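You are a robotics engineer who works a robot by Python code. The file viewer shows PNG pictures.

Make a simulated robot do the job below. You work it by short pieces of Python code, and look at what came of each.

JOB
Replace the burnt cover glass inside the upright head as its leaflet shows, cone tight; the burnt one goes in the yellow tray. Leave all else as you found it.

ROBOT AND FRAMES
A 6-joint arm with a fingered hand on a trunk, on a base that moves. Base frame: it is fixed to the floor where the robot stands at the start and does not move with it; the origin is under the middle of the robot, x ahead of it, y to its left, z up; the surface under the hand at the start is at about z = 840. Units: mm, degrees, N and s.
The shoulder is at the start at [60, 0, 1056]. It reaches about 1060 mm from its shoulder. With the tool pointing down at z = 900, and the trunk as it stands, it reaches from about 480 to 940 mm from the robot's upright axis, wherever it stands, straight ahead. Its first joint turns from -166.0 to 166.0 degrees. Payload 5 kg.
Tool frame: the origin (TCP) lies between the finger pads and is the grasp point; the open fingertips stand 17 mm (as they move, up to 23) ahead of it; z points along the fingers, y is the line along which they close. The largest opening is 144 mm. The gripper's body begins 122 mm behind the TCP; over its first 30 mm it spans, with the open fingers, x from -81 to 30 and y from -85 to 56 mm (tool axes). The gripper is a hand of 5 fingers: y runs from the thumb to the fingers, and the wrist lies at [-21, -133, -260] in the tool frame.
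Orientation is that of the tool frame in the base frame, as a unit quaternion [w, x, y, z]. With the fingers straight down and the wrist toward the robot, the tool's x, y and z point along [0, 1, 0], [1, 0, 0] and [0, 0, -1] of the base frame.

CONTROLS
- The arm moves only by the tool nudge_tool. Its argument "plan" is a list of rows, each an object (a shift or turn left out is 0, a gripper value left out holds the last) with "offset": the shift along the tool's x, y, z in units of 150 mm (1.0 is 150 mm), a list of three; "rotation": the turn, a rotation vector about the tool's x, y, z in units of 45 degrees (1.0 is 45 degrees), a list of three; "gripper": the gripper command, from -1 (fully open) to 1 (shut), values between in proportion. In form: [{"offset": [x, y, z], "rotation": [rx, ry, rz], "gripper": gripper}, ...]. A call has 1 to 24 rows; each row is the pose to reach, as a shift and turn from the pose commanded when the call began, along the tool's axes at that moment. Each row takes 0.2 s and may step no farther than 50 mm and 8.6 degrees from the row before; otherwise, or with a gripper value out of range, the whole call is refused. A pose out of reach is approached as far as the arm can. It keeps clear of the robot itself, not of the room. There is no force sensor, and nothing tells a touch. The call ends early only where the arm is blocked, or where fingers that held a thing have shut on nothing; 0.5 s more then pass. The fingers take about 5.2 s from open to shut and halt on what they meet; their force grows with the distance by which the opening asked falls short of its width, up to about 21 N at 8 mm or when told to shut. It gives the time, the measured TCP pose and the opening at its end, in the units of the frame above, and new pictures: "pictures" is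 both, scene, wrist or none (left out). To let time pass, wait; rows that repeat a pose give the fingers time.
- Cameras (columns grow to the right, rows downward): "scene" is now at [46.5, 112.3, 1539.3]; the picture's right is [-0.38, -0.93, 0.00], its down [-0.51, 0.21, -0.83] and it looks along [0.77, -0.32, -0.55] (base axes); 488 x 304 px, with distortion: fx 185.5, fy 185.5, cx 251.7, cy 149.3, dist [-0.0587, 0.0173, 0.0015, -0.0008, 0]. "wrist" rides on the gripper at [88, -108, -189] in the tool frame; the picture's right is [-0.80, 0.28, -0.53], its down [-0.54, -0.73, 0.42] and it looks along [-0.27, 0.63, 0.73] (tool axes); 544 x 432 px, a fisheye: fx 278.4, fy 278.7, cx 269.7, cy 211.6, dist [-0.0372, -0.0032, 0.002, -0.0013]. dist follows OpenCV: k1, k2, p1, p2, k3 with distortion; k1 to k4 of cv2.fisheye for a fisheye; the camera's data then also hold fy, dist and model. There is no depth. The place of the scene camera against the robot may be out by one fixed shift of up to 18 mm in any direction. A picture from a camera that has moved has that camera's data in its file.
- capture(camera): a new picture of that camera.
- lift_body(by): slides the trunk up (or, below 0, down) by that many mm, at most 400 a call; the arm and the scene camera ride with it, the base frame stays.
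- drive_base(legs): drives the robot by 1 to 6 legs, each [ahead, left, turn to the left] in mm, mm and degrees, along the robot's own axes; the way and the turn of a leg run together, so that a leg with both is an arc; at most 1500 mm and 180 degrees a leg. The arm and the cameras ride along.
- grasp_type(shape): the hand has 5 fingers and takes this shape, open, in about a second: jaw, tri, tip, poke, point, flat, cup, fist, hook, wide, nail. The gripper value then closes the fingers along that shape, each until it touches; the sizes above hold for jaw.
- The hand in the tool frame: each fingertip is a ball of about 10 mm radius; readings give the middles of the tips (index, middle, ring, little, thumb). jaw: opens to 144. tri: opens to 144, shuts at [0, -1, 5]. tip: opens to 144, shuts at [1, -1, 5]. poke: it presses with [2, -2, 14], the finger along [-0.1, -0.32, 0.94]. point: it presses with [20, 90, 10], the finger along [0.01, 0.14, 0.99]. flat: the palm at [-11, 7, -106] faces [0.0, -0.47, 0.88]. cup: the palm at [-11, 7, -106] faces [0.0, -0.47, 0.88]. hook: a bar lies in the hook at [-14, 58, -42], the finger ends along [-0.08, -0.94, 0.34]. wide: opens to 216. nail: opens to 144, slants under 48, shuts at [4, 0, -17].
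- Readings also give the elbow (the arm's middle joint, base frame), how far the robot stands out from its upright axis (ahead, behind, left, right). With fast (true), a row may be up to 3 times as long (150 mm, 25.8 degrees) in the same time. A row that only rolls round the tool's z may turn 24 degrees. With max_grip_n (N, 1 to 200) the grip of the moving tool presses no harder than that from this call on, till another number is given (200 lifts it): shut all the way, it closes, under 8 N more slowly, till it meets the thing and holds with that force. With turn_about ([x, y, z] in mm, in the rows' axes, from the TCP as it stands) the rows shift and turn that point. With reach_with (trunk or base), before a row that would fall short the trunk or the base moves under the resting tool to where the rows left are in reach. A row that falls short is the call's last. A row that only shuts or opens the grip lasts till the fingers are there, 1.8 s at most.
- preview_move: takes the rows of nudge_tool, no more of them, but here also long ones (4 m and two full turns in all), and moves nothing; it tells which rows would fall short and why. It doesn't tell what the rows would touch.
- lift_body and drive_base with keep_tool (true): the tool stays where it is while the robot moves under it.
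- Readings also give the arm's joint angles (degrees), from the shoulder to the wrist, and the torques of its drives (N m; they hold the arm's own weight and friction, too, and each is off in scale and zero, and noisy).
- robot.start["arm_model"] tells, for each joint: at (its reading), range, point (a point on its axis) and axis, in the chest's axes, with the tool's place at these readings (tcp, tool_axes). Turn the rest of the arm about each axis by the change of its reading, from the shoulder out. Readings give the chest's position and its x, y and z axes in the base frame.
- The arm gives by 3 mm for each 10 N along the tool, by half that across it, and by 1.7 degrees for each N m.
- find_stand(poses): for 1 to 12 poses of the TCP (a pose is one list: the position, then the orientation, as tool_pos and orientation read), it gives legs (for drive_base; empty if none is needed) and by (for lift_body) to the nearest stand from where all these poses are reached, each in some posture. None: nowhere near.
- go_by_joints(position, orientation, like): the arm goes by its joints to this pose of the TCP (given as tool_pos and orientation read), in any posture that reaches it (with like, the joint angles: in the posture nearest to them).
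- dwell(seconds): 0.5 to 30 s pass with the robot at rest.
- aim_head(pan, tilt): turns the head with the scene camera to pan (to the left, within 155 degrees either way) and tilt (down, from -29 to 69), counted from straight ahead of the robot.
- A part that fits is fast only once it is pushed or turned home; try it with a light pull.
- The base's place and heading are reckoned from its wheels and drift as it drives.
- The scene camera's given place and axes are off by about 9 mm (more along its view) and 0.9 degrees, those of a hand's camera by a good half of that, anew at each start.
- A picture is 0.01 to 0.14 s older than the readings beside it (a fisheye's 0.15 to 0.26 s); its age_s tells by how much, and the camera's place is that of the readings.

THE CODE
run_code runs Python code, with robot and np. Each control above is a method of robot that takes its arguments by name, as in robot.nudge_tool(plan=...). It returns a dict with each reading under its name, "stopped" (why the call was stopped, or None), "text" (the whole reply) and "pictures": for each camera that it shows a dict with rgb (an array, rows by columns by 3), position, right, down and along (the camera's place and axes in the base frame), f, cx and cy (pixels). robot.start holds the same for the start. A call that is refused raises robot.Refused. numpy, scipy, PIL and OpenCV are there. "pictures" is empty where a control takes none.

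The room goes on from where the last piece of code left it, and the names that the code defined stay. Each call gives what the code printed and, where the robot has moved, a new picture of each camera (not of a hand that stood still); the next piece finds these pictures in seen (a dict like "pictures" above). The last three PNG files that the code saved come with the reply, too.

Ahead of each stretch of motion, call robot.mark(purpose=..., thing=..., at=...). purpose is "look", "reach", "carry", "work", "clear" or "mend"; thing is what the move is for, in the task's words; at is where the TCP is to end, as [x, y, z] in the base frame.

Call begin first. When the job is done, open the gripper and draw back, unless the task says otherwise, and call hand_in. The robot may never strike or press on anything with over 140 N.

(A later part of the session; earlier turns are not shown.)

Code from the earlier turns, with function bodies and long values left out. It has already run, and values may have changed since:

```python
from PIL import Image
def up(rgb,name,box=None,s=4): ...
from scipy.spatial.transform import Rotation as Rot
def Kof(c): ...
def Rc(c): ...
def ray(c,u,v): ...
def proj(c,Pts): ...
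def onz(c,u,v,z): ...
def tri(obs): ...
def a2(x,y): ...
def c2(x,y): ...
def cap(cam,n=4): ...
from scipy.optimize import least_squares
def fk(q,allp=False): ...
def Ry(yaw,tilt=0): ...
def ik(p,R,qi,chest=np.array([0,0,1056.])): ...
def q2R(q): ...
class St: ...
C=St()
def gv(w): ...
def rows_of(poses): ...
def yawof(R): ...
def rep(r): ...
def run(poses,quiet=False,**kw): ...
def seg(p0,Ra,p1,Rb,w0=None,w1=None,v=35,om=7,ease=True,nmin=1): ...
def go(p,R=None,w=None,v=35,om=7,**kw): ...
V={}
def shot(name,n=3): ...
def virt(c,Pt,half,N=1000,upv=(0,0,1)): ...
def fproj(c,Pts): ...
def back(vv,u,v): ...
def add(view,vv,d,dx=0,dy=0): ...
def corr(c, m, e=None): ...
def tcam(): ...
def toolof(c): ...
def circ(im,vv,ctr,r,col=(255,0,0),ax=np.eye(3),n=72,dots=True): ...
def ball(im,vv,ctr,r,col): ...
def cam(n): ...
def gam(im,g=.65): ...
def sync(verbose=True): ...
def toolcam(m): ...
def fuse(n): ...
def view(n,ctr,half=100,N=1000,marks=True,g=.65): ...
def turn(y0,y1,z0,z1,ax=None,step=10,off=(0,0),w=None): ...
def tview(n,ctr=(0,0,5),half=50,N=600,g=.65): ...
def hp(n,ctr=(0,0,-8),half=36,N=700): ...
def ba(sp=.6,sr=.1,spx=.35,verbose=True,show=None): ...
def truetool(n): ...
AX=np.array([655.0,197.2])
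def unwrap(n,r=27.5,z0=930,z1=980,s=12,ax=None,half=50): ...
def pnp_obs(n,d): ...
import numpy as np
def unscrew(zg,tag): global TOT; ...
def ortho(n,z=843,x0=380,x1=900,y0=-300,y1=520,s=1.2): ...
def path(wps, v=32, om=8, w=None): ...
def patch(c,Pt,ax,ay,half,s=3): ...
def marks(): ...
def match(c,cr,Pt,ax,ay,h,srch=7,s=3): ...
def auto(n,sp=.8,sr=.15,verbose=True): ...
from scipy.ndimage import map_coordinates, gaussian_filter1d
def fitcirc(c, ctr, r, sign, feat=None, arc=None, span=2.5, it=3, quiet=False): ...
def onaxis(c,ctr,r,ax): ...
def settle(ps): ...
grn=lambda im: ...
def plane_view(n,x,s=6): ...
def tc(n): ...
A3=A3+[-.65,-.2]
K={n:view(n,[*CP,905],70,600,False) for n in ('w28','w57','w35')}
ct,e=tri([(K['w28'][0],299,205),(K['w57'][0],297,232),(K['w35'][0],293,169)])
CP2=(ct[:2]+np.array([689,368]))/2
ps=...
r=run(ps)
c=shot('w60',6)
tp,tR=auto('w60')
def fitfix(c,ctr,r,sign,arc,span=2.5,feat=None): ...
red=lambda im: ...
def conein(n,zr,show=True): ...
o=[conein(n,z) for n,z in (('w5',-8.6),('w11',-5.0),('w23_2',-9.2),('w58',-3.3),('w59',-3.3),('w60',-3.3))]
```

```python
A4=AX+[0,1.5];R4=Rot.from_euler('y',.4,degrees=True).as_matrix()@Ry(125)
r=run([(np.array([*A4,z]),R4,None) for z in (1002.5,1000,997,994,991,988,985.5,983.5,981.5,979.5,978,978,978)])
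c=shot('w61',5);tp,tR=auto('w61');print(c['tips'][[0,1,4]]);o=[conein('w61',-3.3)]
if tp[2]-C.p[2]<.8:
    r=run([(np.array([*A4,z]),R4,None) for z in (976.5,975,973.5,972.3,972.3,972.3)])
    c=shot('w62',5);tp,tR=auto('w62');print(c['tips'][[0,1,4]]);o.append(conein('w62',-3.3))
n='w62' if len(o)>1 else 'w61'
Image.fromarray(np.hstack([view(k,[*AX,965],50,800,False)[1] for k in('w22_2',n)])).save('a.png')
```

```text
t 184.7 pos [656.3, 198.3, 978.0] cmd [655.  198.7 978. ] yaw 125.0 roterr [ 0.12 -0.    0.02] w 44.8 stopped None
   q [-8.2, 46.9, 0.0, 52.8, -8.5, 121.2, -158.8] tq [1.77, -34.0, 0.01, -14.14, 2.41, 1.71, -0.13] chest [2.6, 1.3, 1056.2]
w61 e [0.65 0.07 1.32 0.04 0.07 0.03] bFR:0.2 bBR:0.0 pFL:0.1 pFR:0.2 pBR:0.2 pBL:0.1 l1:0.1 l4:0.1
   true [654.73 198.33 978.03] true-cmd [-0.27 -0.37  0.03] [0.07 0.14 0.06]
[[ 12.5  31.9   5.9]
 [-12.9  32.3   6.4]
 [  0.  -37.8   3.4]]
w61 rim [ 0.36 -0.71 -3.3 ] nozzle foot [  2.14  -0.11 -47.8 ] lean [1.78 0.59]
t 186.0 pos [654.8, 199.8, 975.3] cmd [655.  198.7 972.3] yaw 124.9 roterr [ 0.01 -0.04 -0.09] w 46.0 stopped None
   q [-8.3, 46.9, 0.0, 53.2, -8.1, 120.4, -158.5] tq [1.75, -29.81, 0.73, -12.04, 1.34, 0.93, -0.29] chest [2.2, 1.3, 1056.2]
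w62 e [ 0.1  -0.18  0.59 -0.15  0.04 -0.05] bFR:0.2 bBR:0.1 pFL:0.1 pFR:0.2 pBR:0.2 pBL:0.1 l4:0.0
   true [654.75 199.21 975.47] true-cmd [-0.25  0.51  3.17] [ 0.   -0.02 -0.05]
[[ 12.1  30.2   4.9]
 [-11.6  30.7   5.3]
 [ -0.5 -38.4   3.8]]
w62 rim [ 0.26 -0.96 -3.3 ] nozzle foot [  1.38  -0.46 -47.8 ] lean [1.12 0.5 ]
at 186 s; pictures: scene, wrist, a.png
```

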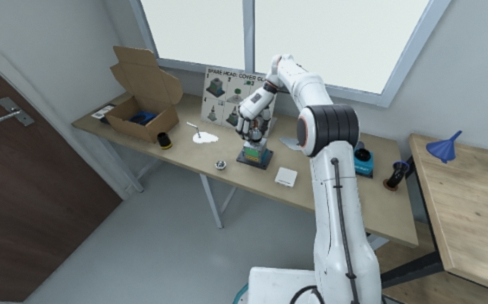

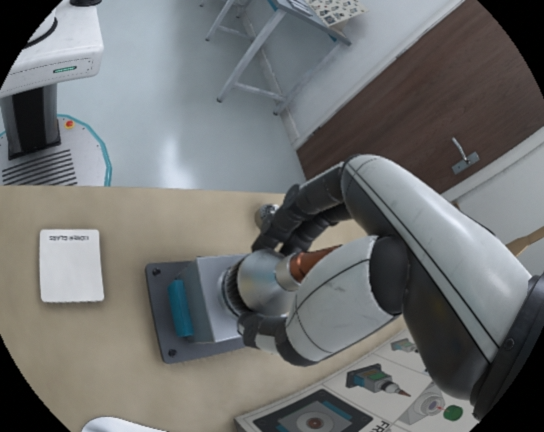

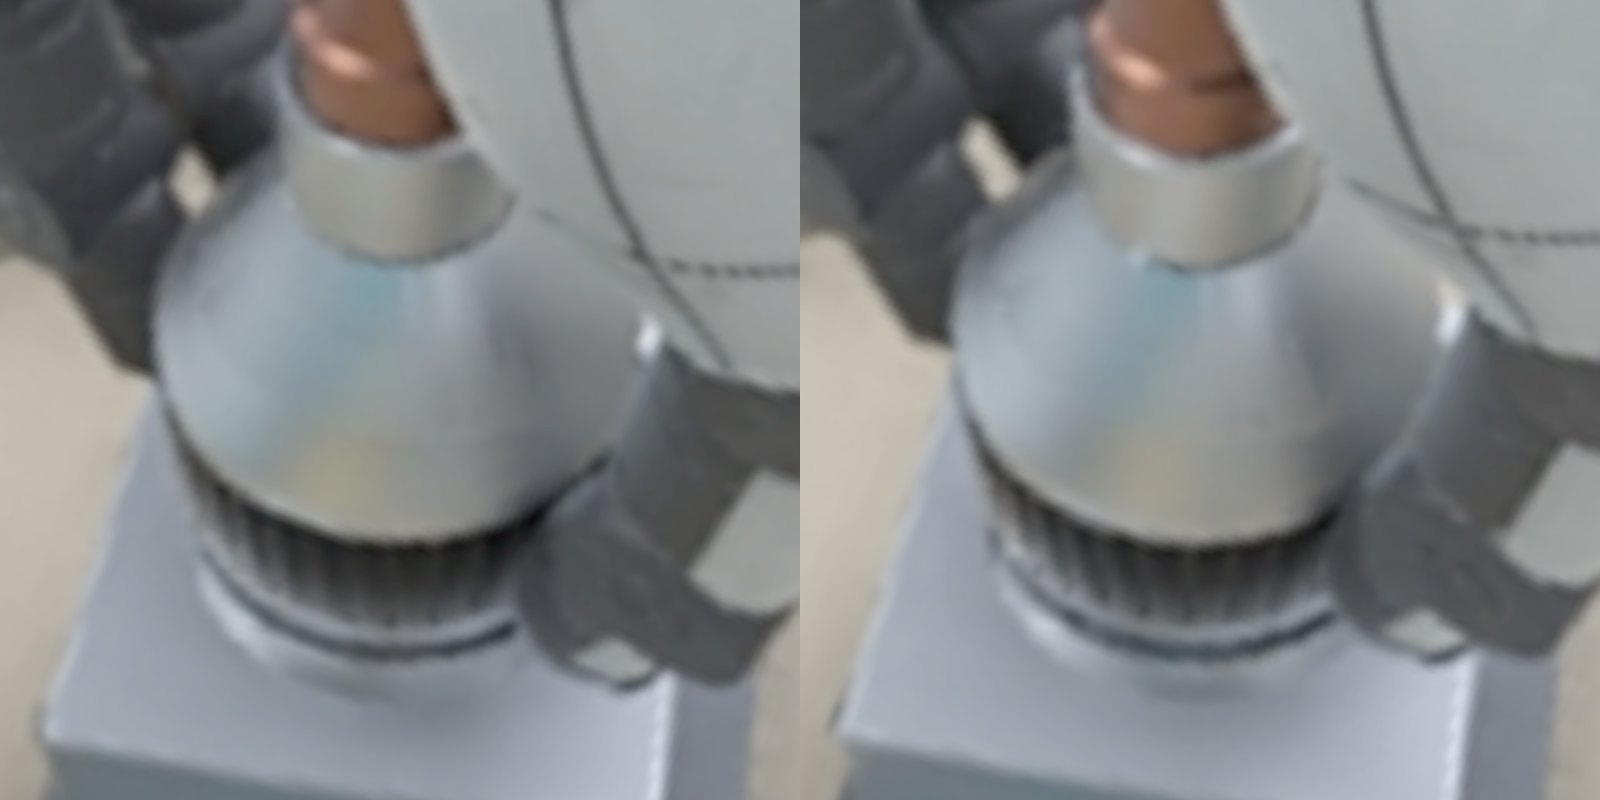

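```python
robot.mark(purpose="work",thing="cone",at=[*AX,972.5])
r=run(turn(125,-100,973,972.5,step=8,off=(0,-1.6)))
r=robot.dwell(seconds=.5);C.last=r
c=shot('w63',5);tp,tR=auto('w63',2,.5);print(c['tips'][[0,1,4]]);o=conein('w63',-3.3)
TOT=225
Image.fromarray(np.hstack([view(k,[*AX,965],50,600,False)[1] for k in('w17','w21','w63')])).save('a.png')
```

```text
t 192.8 pos [654.8, 196.1, 974.3] cmd [654.72 195.62 972.5 ] yaw -99.8 roterr [-0.13 -0.22  0.24] w 45.6 stopped None
   q [-29.1, 43.2, 0.0, 59.4, -73.3, 126.1, 84.8] tq [1.96, -29.79, 0.33, -12.16, -1.54, -0.68, -0.15] chest [0.4, 1.1, 1056.5]
w63 e [ 0.13  0.67 -0.21 -0.04  0.03 -0.02] bFL:0.2 bBR:0.2 bBL:0.3 lc:0.1 l2:0.0 l3:0.1 l4:0.1
   true [654.31 196.07 974.6 ] true-cmd [-0.42  0.44  2.1 ] [-0.21 -0.2   0.29]
[[ 12.3  30.9   4.9]
 [-13.7  30.7   4.8]
 [  0.6 -37.9   4.1]]
w63 rim [-0.13 -1.01 -3.3 ] nozzle foot [  0.39  -1.34 -47.8 ] lean [ 0.52 -0.33]
at 193 s; pictures: scene, wrist, a.png
```

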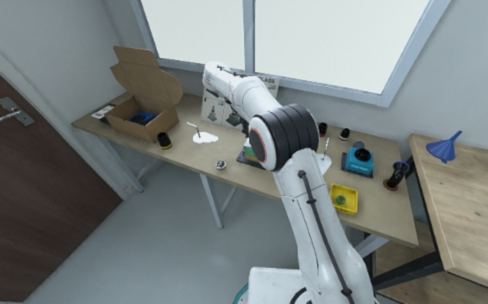

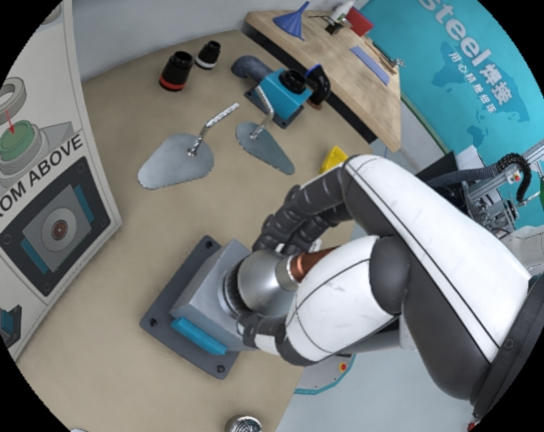

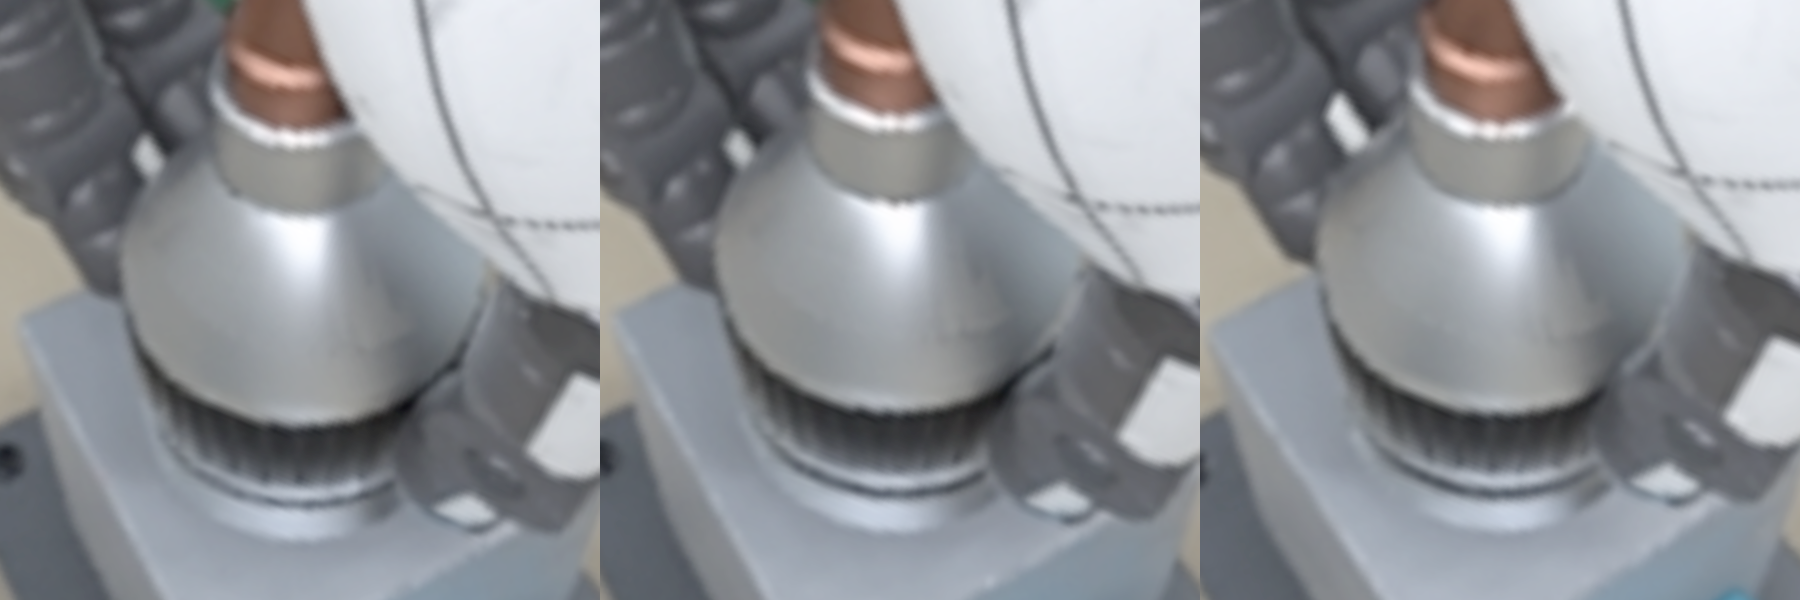

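```python
def regrip(zg,yto=125):
    robot.mark(purpose="reach",thing="cone",at=[*AX,zg])
    p=C.p+[0,0,1.0];y=yawof(C.R)
    r=run([(p,C.R,None),(p,C.R,74),(p,C.R,74)],quiet=True);assert r['width']>68
    r=run(turn(y,yto,C.p[2],zg,step=12),quiet=True);assert not r['stopped']
    robot.mark(purpose="work",thing="cone",at=[*AX,zg-1.5])
    r=run([(C.p,C.R,0),(C.p,C.R,0)]);assert 40<r['width']<56
    print(np.array(r['fingertips'])[[0,1,4]].tolist())
ns=[]
for i,zg in enumerate((971.5,970.7)):
    regrip(zg)
    n='w64_%da'%i;shot(n,3);auto(n,2,.5)
    r=run(turn(125,-100,zg,zg-1.5,step=8.5)+[(np.array([*AX,zg-1.5]),Ry(-100),None)]*2);TOT+=225
    n='w64_%db'%i;shot(n,4);auto(n,2,.5);ns.append(n);print('TOT',TOT)
    if r['stopped']: break
Image.fromarray(np.vstack([np.hstack([view(k,[*AX,955],35,450,False)[1] for k in row]) for row in (('w21','w17','w12','w5'),['w63']+ns+['w5']*(3-len(ns)))])).save('a.png')
```

```text
t 201.8 pos [654.1, 196.2, 971.0] cmd [655.  197.2 971.5] yaw 125.0 roterr [-0.03  0.11  0.02] w 47.3 stopped None
   q [-8.2, 46.5, 0.0, 54.3, -7.8, 119.3, -158.5] tq [2.15, -35.36, 0.72, -13.83, 2.03, 1.17, -0.27] chest [1.9, 2.1, 1056.0]
[[11.7, 33.2, 6.3], [-12.2, 33.2, 5.7], [0.0, -36.1, 3.6]]
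w64_0a e [ 0.47 -0.26 -0.56 -0.17  0.08  0.07] bFR:0.1 bBR:0.1 pFL:0.3 pFR:0.1 pBR:0.1 pBL:0.1 l1:0.1 l4:0.1
   true [654.43 196.6  970.74] true-cmd [-0.57 -0.6  -0.76] [-0.16  0.18  0.06]
t 208.6 pos [655.0, 197.1, 969.1] cmd [655.  197.2 970. ] yaw -100.4 roterr [-0.22  0.13 -0.44] w 45.0 stopped None
   q [-29.0, 44.0, 0.0, 58.7, -73.3, 126.7, 84.8] tq [1.68, -33.61, -0.19, -11.85, -1.16, 0.05, -0.14] chest [1.6, 1.4, 1054.4]
w64_0b e [-1.46 -0.71  0.87  0.18 -0.2   0.3 ] bFL:0.2 bBR:0.1 bBL:0.2 lc:0.0 l2:0.1 l3:0.1 l4:0.2
   true [655.43 197.04 970.38] true-cmd [ 0.43 -0.16  0.38] [ 0.   -0.17 -0.07]
TOT 450
t 217.0 pos [655.0, 198.3, 969.0] cmd [655.  197.2 970.7] yaw 124.8 roterr [-0.07  0.22 -0.2 ] w 46.2 stopped None
   q [-8.2, 46.7, 0.0, 54.1, -7.8, 119.3, -158.4] tq [3.1, -34.65, 0.76, -14.15, 1.87, 1.56, -0.22] chest [2.3, 1.0, 1055.7]
[[12.3, 32.7, 6.3], [-11.8, 33.0, 5.7], [0.1, -36.0, 3.9]]
w64_1a e [ 0.44 -0.23  0.01 -0.1   0.02  0.09] bFR:0.2 bBR:0.1 pFL:0.2 pFR:0.2 pBR:0.1 pBL:0.2 l1:0.1 l4:0.1
   true [655.14 197.63 969.54] true-cmd [ 0.14  0.43 -1.16] [-0.25  0.26  0.01]
t 223.5 pos [656.3, 196.8, 969.6] cmd [655.  197.2 969.2] yaw -100.1 roterr [ 0.12  0.1  -0.1 ] w 44.3 stopped None
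   q [-28.9, 43.7, 0.0, 59.2, -72.7, 125.9, 85.1] tq [0.93, -33.52, 0.14, -12.68, -1.38, -0.42, -0.15] chest [2.1, 1.3, 1055.7]
w64_1b e [-1.3   0.25  0.22  0.16 -0.21  0.13] bFL:0.1 bBR:0.3 bBL:0.2 pFR:0.2 lc:0.1 l2:0.1 l3:0.2 l4:0.1
   true [654.72 196.47 968.71] true-cmd [-0.28 -0.73 -0.49] [ 0.21 -0.11  0.04]
TOT 675
at 224 s; pictures: scene, wrist, a.png
```

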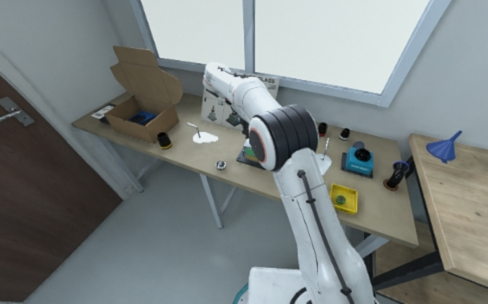

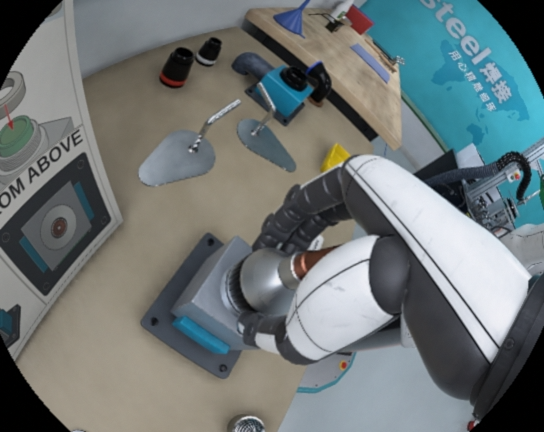

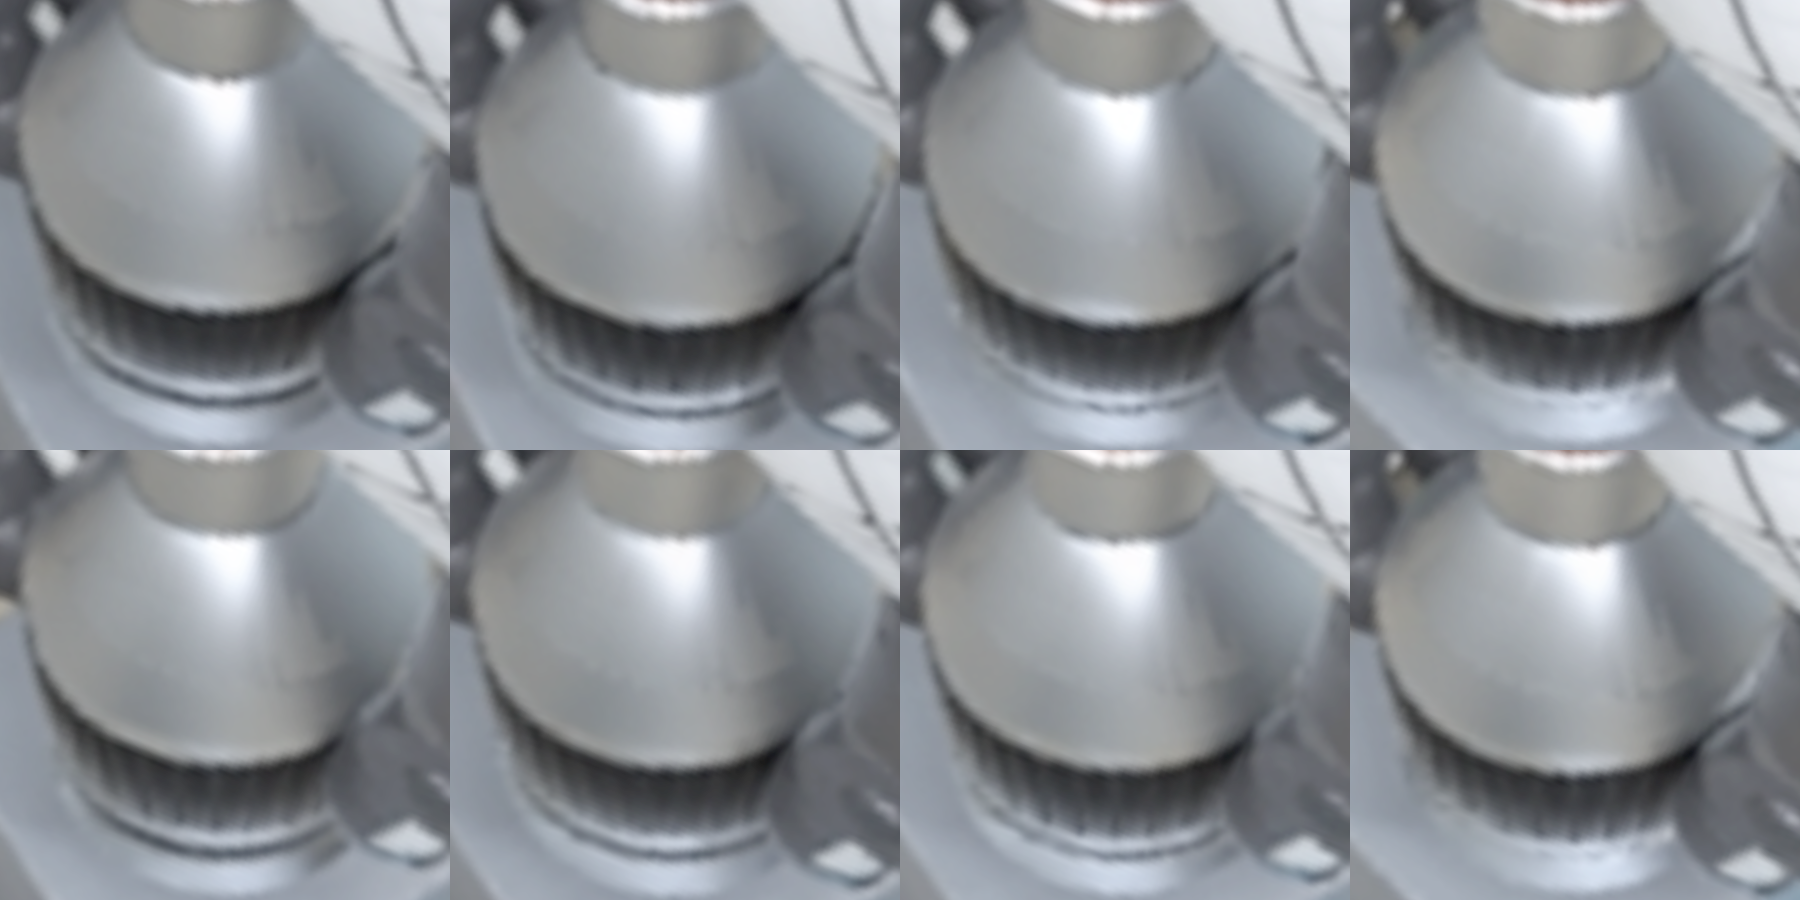

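```python
zg=969.5
regrip(zg)
def step(y1,z1,n,st=8):
    global TOT
    y=yawof(C.R)
    r=run(turn(y,y1,C.p[2],z1,step=st)+[(np.array([*AX,z1]),Ry(y1),None)]*2);TOT+=y-y1
    shot(n,4);p_,R_=auto(n,2,1);lag=np.degrees(Rot.from_matrix(q2R(r['orientation'])@Ry(y1).T).as_rotvec())[2]
    print('TOT %.0f lag %.2f'%(TOT,lag),np.array(r['fingertips'])[[0,1,4]].tolist())
    return r,lag
shot('w65_0',4);ns=['w65_0']
for i,(y1,z1) in enumerate(((-20,968.6),(-100,968.2))):
    n='w65_%d'%(i+1);r,lag=step(y1,z1,n);ns.append(n)
    if r['stopped'] or lag>.8: break
Image.fromarray(np.hstack([tview(n,(17,-21,15),22,600)[1] for n in ns])).save('a.png')
```

```text
t 232.1 pos [655.1, 197.1, 969.5] cmd [655.  197.2 969.5] yaw 125.0 roterr [-0.14  0.07  0.02] w 46.2 stopped None
   q [-8.2, 46.6, 0.0, 54.3, -7.7, 119.1, -158.5] tq [1.8, -34.88, 0.2, -13.54, 2.26, 1.53, -0.26] chest [2.2, 0.9, 1055.7]
[[11.2, 33.0, 6.1], [-11.8, 34.3, 5.0], [-0.2, -36.1, 3.9]]
t 236.7 pos [655.3, 197.5, 968.3] cmd [655.  197.2 968.6] yaw -20.2 roterr [ 0.07 -0.09 -0.2 ] w 45.4 stopped None
   q [-25.7, 15.2, 0.0, 102.7, -53.1, 48.6, 59.3] tq [2.88, -26.06, -0.21, -15.97, -1.78, -0.64, -0.42] chest [1.7, 1.4, 1055.6]
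w65_1 e [ 0.31  0.02  0.2   0.11 -0.1   0.07] bFL:0.4 bFR:0.1 bBL:0.3 pFL:0.1 pFR:0.1 pBR:0.1 lc:0.1 l1:0.2 l2:0.1 l3:0.2 l4:0.1 s3:0.2
   true [655.14 197.44 967.88] true-cmd [ 0.14  0.24 -0.72] [ 0.24 -0.23 -0.2 ]
TOT 820 lag -0.20 [[13.0, 32.8, 5.9], [-12.7, 33.5, 4.8], [-0.2, -36.1, 3.9]]
t 239.4 pos [654.4, 197.0, 967.4] cmd [655.  197.2 968.2] yaw -100.1 roterr [-0.11  0.01 -0.1 ] w 45.4 stopped None
   q [-29.0, 43.8, 0.0, 59.3, -72.7, 125.8, 85.4] tq [0.93, -33.31, 0.38, -12.57, -1.19, 0.27, -0.19] chest [2.2, 1.4, 1055.7]
w65_2 e [-0.55 -0.23  0.54  0.05 -0.11 -0.17] bFL:0.1 bBR:0.3 bBL:0.3 pFR:0.4 lc:0.2 l2:0.1 l3:0.1 l4:0.1
   true [654.96 196.85 967.44] true-cmd [-0.04 -0.35 -0.76] [-0.12 -0.11 -0.18]
TOT 900 lag -0.10 [[13.9, 31.5, 5.5], [-12.7, 33.5, 4.8], [-1.1, -35.9, 3.8]]
at 239 s; pictures: scene, wrist, a.png
```

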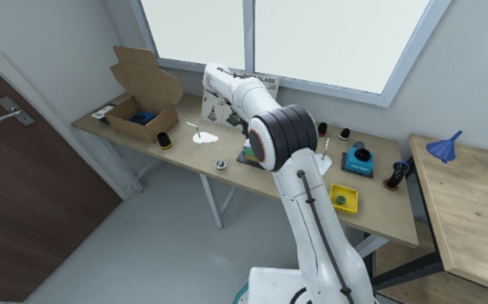

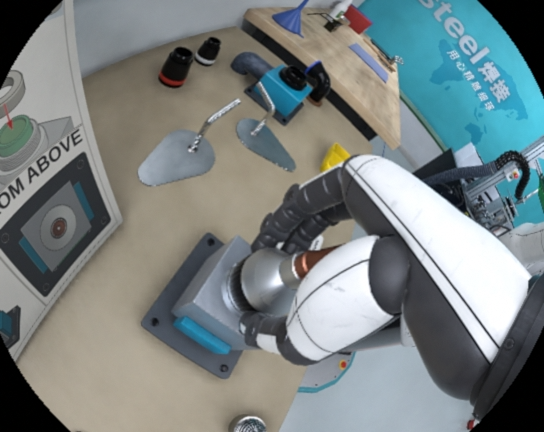

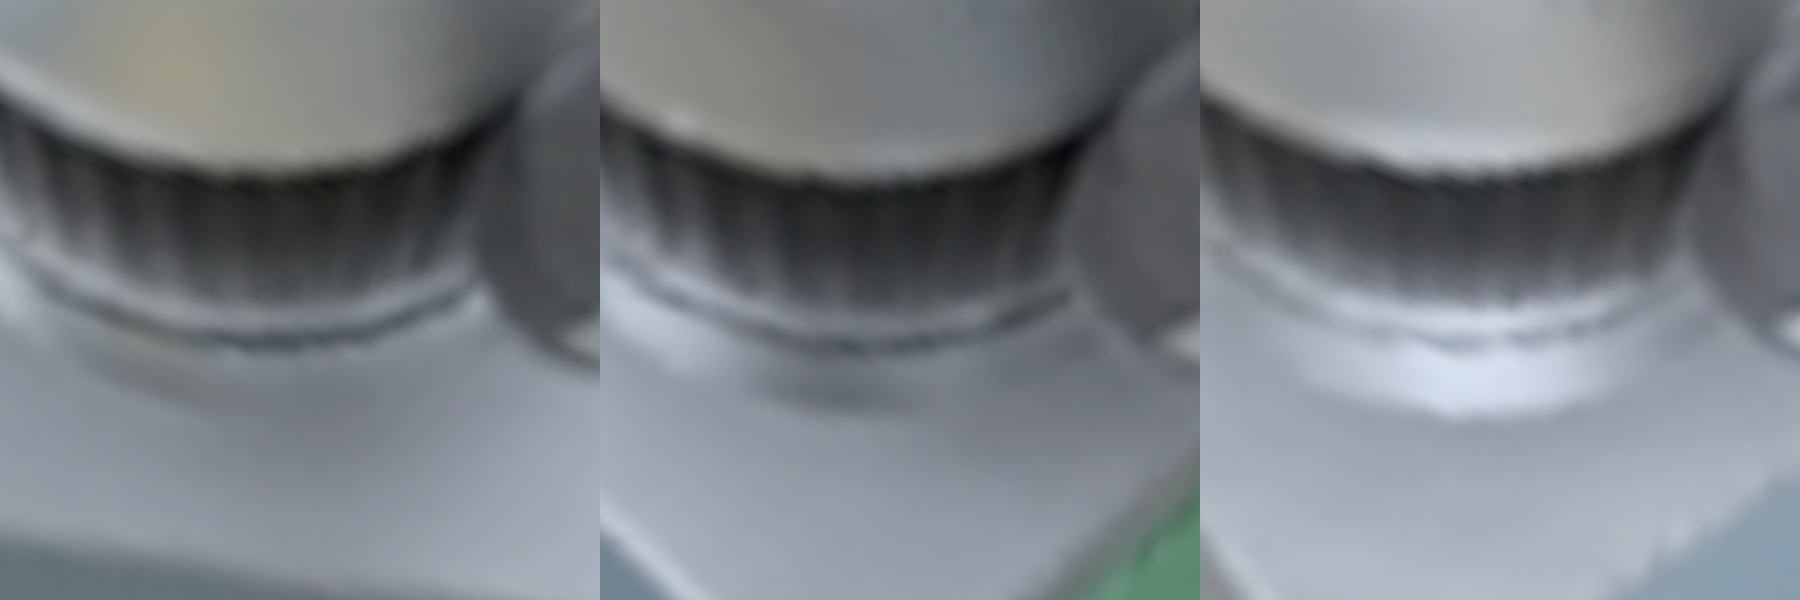

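```python
zg=968.5
regrip(zg)
shot('w66_0',4);ns=['w66_0']
for i,(y1,z1,st) in enumerate(((-25,968.0,8),(-55,967.9,5),(-80,967.8,5),(-105,967.8,5))):
    n='w66_%d'%(i+1);r,lag=step(y1,z1,n,st);ns.append(n)
    if r['stopped'] or lag>.7: break
ims=[tview(n,(17,-21,15),22,600)[1] for n in (ns+['w5']*6)[:6]]
Image.fromarray(np.vstack([np.hstack(ims[:3]),np.hstack(ims[3:])])).save('a.png')
```

```text
t 248.1 pos [654.4, 196.7, 968.8] cmd [655.  197.2 968.5] yaw 124.9 roterr [ 0.15  0.29 -0.09] w 45.4 stopped None
   q [-8.1, 46.9, 0.0, 54.1, -7.7, 119.5, -158.7] tq [2.43, -34.04, -0.15, -14.01, 2.07, 1.67, -0.25] chest [2.2, 1.0, 1055.7]
[[11.5, 33.2, 6.0], [-12.2, 33.6, 6.4], [-0.8, -36.2, 4.4]]
t 252.7 pos [654.5, 196.9, 967.2] cmd [655.  197.2 968. ] yaw -24.9 roterr [-0.19 -0.12  0.09] w 45.3 stopped None
   q [-26.8, 16.4, 0.0, 101.3, -56.0, 53.0, 63.6] tq [2.33, -26.18, 0.52, -14.96, -1.26, -0.47, -0.35] chest [1.8, 1.3, 1055.7]
w66_1 e [-1.15 -0.16 -0.66  0.17 -0.05 -0.16] bFL:0.1 bFR:0.2 bBL:0.1 pFL:0.1 pFR:0.3 pBR:0.5 lc:0.0 l1:0.0 l2:0.0 l3:0.2 l4:0.2
   true [655.1  197.11 967.07] true-cmd [ 0.1  -0.09 -0.93] [ 0.   -0.32 -0.18]
TOT 1050 lag 0.09 [[12.7, 33.5, 6.6], [-12.2, 33.6, 6.4], [0.4, -36.3, 4.1]]
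t 254.6 pos [654.4, 196.7, 967.1] cmd [655.  197.2 967.9] yaw -55.0 roterr [-0.11 -0.03  0.02] w 45.3 stopped None
   q [-30.5, 25.6, 0.0, 88.2, -63.5, 81.2, 78.3] tq [2.22, -28.36, 0.18, -13.36, -1.58, 0.3, -0.48] chest [2.2, 1.4, 1055.6]
w66_2 e [-1.14 -1.14  0.02  0.1  -0.02 -0.18] bFL:0.0 bBL:0.1 lc:0.1 l1:0.1 l2:0.1 l3:0.2 l4:0.1
   true [654.87 197.24 967.38] true-cmd [-0.13  0.04 -0.52] [-0.15 -0.02 -0.02]
TOT 1080 lag 0.02 [[12.7, 33.5, 6.6], [-12.2, 33.6, 6.4], [0.4, -36.3, 4.1]]
t 256.3 pos [654.7, 196.8, 967.0] cmd [655.  197.2 967.8] yaw -79.8 roterr [-0.35  0.08  0.21] w 45.3 stopped None
   q [-30.6, 35.4, 0.0, 73.2, -67.9, 105.3, 83.8] tq [2.31, -31.65, 0.21, -14.49, -1.6, 0.19, -0.23] chest [2.8, 1.3, 1055.9]
w66_3 e [ 1.12 -0.37  0.16 -0.14 -0.13 -0.28] bFL:0.3 bBL:0.1 pBR:0.6 lc:0.1 l1:0.0 l2:0.1 l3:0.2 l4:0.2
   true [655.19 197.87 967.03] true-cmd [ 0.19  0.67 -0.77] [-0.48  0.05  0.01]
TOT 1105 lag 0.21 [[12.5, 31.6, 6.0], [-12.2, 33.6, 6.4], [0.4, -36.0, 3.1]]
t 258.0 pos [656.3, 195.7, 967.1] cmd [655.  197.2 967.8] yaw -104.4 roterr [-0.27 -0.31  0.64] w 44.6 stopped None
   q [-28.6, 45.6, 0.0, 56.4, -74.2, 130.1, 85.6] tq [1.24, -35.57, 0.12, -13.06, -1.0, 0.51, -0.02] chest [3.0, 1.2, 1055.9]
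w66_4 e [ 1.05 -0.23 -0.36 -0.04 -0.15  0.1 ] bFL:0.1 bBR:0.1 bBL:0.2 lc:0.0 l2:0.0 l3:0.0 l4:0.1
   true [655.88 196.83 967.19] true-cmd [ 0.88 -0.37 -0.61] [-0.18 -0.31  0.68]
TOT 1130 lag 0.64 [[13.7, 31.3, 5.7], [-12.2, 33.6, 6.4], [-1.8, -36.2, 3.8]]
at 258 s; pictures: scene, wrist, a.png
```

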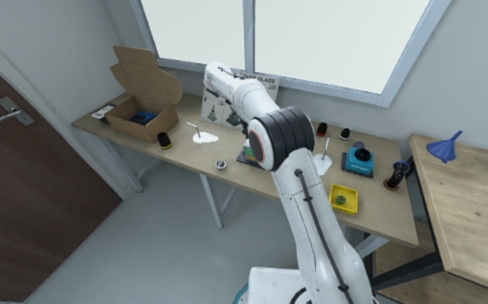

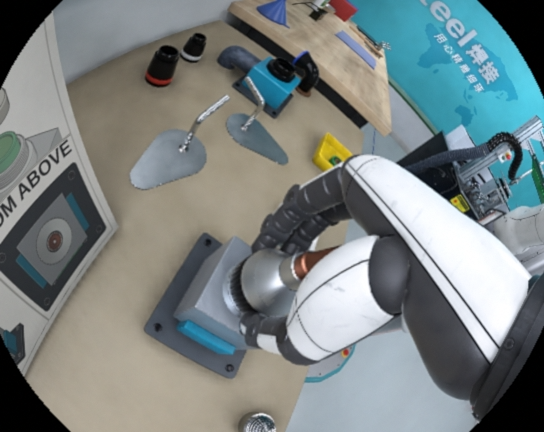

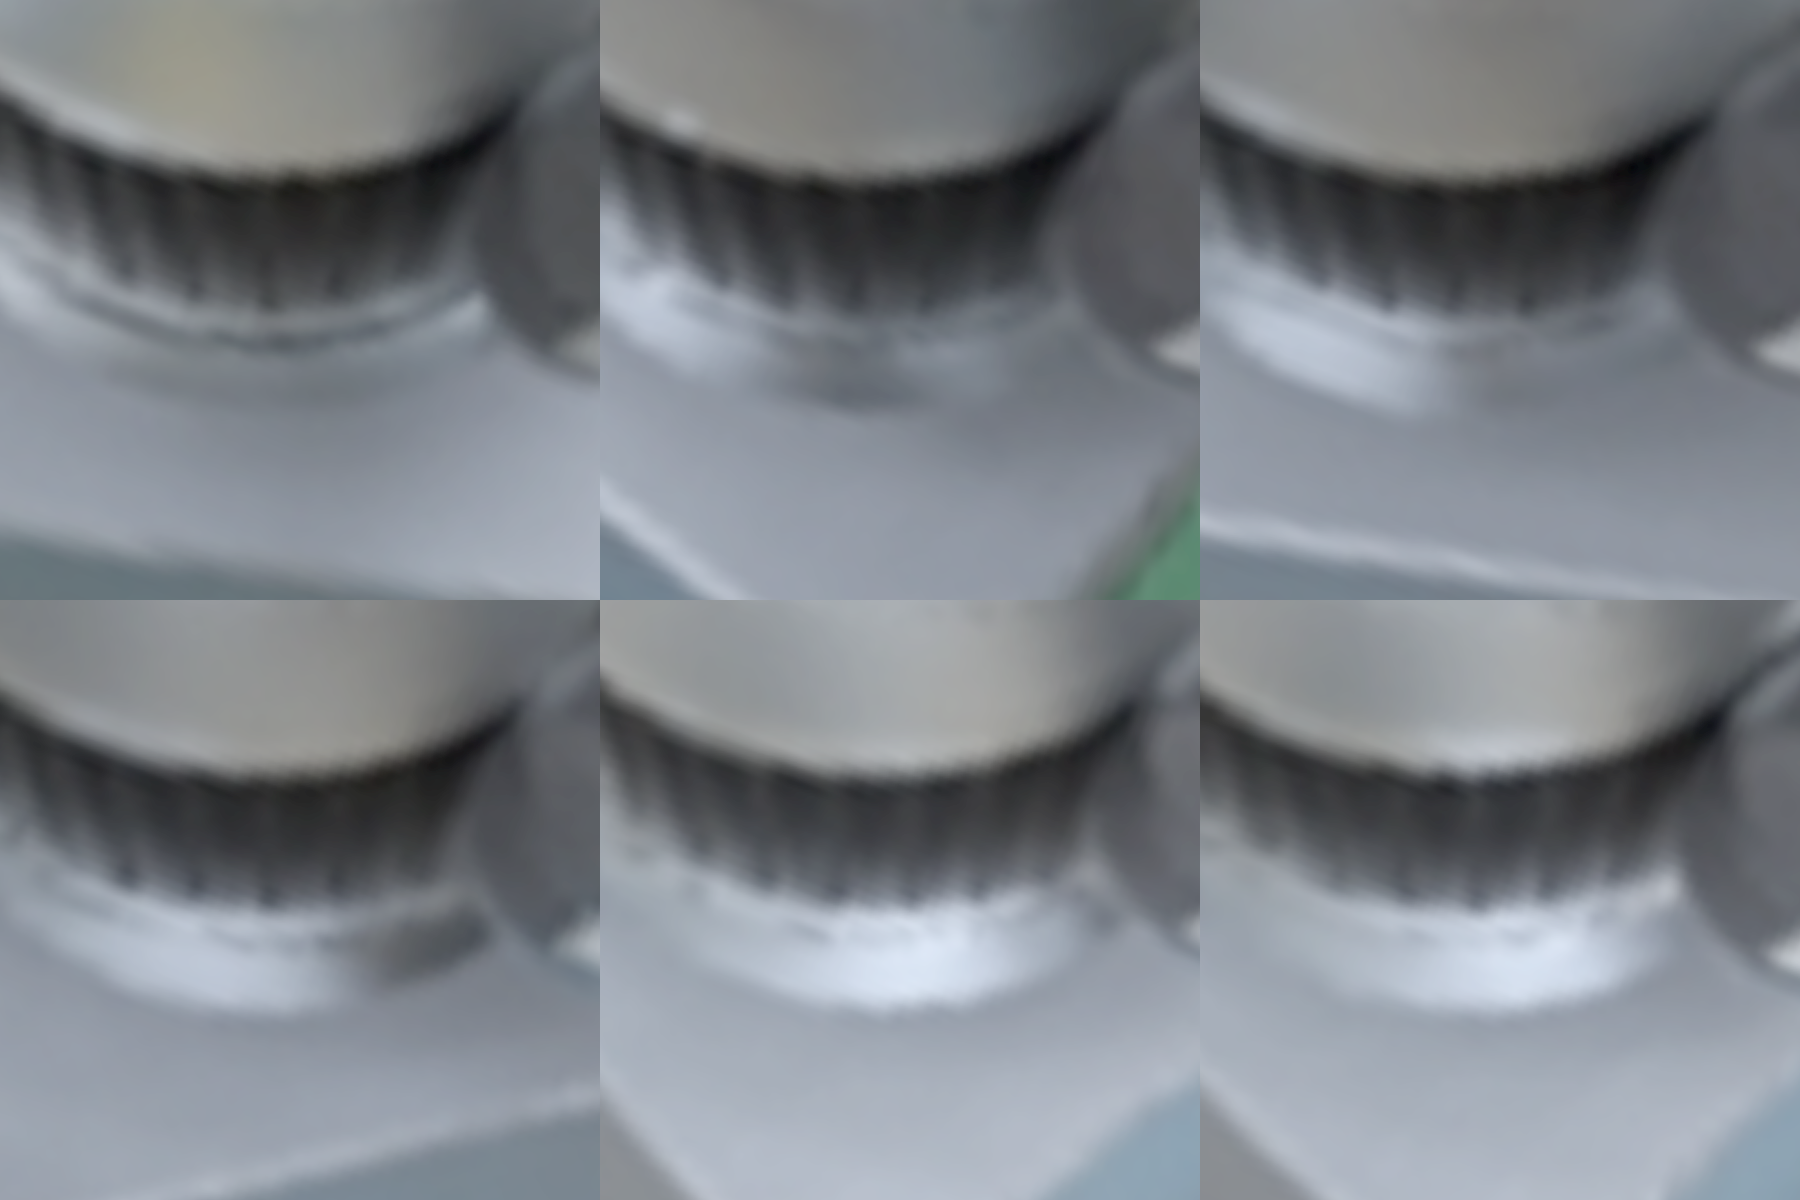

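```python
def knurl(n,z0=955,z1=961):
    c=cam(n);a0=np.degrees(np.arctan2(*(c['position'][:2]-AX)[::-1]));a=a0+np.arange(-40,20,.25);z=np.arange(z0,z1,.5)
    aa,zz=np.meshgrid(np.radians(a),z);uv=fproj(c,np.c_[AX[0]+28*np.cos(aa.ravel()),AX[1]+28*np.sin(aa.ravel()),zz.ravel()])
    g=np.log(map_coordinates(c['rgb'].astype(float).mean(2),[uv[:,1],uv[:,0]],order=3).reshape(aa.shape)+5).mean(0);g-=gaussian_filter1d(g,24)
    out={}
    for N in (30,32,36,40,48):
        f=(g*np.hanning(len(g))*np.exp(1j*np.radians(a)*N)).sum();out[N]=(round(abs(f),1),round(float(np.degrees(np.angle(f))/N%(360/N)),1))
    return out
for n in ('w66_1','w66_2','w66_3','w66_4'): print(n,knurl(n))
r,lag=step(-111,967.8,'w67',3);print(knurl('w67'))
if not r['stopped']:
    r,lag=step(-117,967.8,'w68',3);print(knurl('w68'))
Image.fromarray(np.hstack([tview(n,(0,0,5),45,600)[1] for n in ('w66_4','w67','w68') if n in V])).save('a.png')
```

```text
w66_1 {30: (np.float64(7.9), 6.5), 32: (np.float64(8.3), 1.1), 36: (np.float64(6.6), 2.0), 40: (np.float64(3.6), 2.5), 48: (np.float64(0.4), 4.2)}
w66_2 {30: (np.float64(5.4), 1.3), 32: (np.float64(5.6), 5.6), 36: (np.float64(4.2), 2.6), 40: (np.float64(1.9), 8.9), 48: (np.float64(0.5), 0.9)}
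w66_3 {30: (np.float64(4.0), 2.9), 32: (np.float64(4.0), 5.5), 36: (np.float64(2.3), 9.7), 40: (np.float64(0.9), 2.6), 48: (np.float64(0.4), 0.9)}
w66_4 {30: (np.float64(3.9), 8.1), 32: (np.float64(3.9), 8.9), 36: (np.float64(2.0), 0.1), 40: (np.float64(0.8), 8.4), 48: (np.float64(0.8), 2.4)}
t 259.4 pos [655.9, 195.9, 967.0] cmd [655.  197.2 967.8] yaw -110.1 roterr [0.   0.   0.85] w 44.5 stopped None
   q [-27.9, 48.3, 0.0, 51.8, -76.9, 137.2, 84.5] tq [1.19, -34.9, -0.12, -12.47, -1.02, 0.41, 0.2] chest [3.0, 1.2, 1055.8]
w67 e [-0.09 -1.87 -0.36  0.27 -0.18  0.06] bFL:0.1 bBR:0.1 bBL:0.1 pBR:0.1 lc:0.0 l2:0.1 l3:0.1 l4:0.0
   true [655.69 196.56 966.92] true-cmd [ 0.69 -0.64 -0.88] [ 0.19 -0.15  0.91]
TOT 1136 lag 0.85 [[14.1, 32.2, 5.7], [-12.2, 33.6, 6.4], [-0.9, -36.8, 3.5]]
{30: (np.float64(4.2), 1.6), 32: (np.float64(4.1), 2.5), 36: (np.float64(2.3), 3.9), 40: (np.float64(0.5), 3.4), 48: (np.float64(0.6), 4.5)}
t 260.4 pos [656.1, 196.0, 967.1] cmd [655.  197.2 967.8] yaw -115.7 roterr [-0.17  0.28  1.35] w 44.6 stopped None
   q [-27.2, 51.2, 0.0, 46.8, -81.0, 145.2, 82.0] tq [0.76, -37.7, -0.21, -13.87, -0.79, 0.19, 0.41] chest [2.9, 1.1, 1055.8]
w68 e [-0.85 -2.17  0.06  0.51 -0.03 -0.05] bFL:0.1 bBR:0.3 bBL:0.1 pBR:0.3 pBL:0.0 lc:0.1 l2:0.1 l3:0.1 l4:0.1
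   true [655.53 196.7  967.06] true-cmd [ 0.53 -0.5  -0.74] [0.27 0.14 1.36]
TOT 1142 lag 1.35 [[13.2, 31.8, 6.1], [-12.2, 33.6, 6.4], [-0.6, -36.3, 4.2]]
{30: (np.float64(4.6), 8.7), 32: (np.float64(4.6), 8.8), 36: (np.float64(2.7), 9.0), 40: (np.float64(0.5), 8.4), 48: (np.float64(0.4), 0.1)}
at 260 s; pictures: scene, wrist, a.png
```

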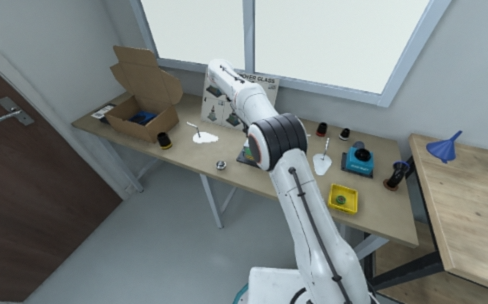

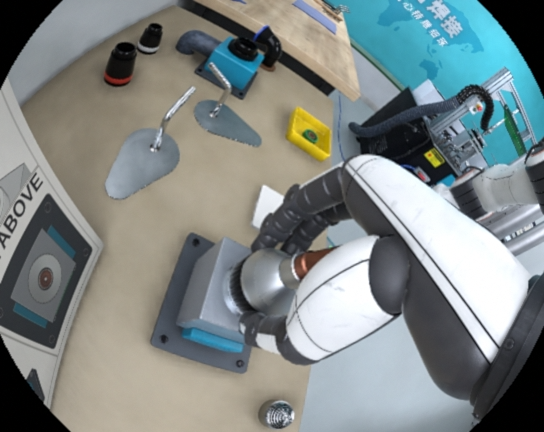

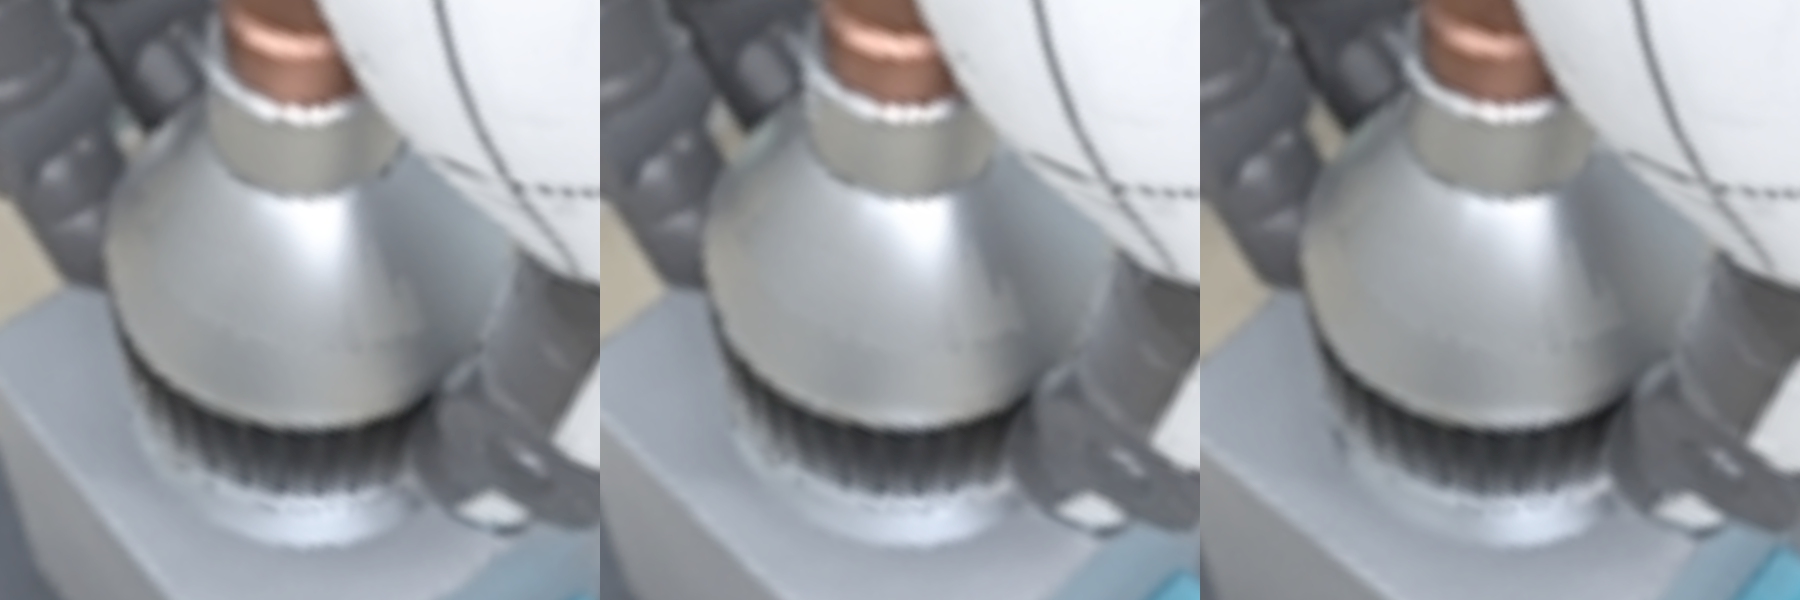

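```python
print(knurl('w4')[32],knurl('w5')[32])
t=robot.preview_move(plan=rows_of(turn(-117,-125,967.8,967.8,step=3)))['text'];print(t)
assert 'every row is in reach' in t
r,lag=step(-125,967.8,'w69',2.7);print(knurl('w68')[32],knurl('w69')[32])
Image.fromarray(np.hstack([tview(n,(0,0,5),45,600)[1] for n in ('w67','w68','w69')])).save('a.png')
```

```text
(np.float64(3.8), 8.3) (np.float64(4.8), 11.1)
every row is in reach
fingertips at the last pose, as now bent (base frame): [[647.0, 163.0, 962.0], [626.0, 177.0, 962.0], [629.0, 222.0, 1061.0], [615.0, 233.0, 1069.0], [675.0, 227.0, 964.0]]
t 261.7 pos [659.1, 195.5, 966.8] cmd [655.  197.2 967.8] yaw -123.9 roterr [-0.21 -0.29  1.06] w 45.2 stopped None
   q [-26.0, 55.1, 0.0, 39.8, -88.8, 158.1, 77.2] tq [-1.37, -36.7, -0.05, -13.32, 0.55, 1.22, -0.04] chest [1.4, 1.2, 1056.2]
w69 e [-0.   -0.63  0.25  0.23  0.09  0.06] bFL:0.1 bBR:0.3 bBL:0.1 pBR:0.3 pBL:0.4 lc:0.1 l2:0.1 l3:0.0 l4:0.0
   true [658.47 195.22 967.46] true-cmd [ 3.47 -1.98 -0.34] [ 0.02 -0.17  1.16]
TOT 1150 lag 1.06 [[12.8, 30.7, 6.9], [-13.0, 34.1, 5.5], [5.4, -35.8, 4.4]]
(np.float64(4.6), 8.8) (np.float64(3.6), 6.1)
at 262 s; pictures: scene, wrist, a.png
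```

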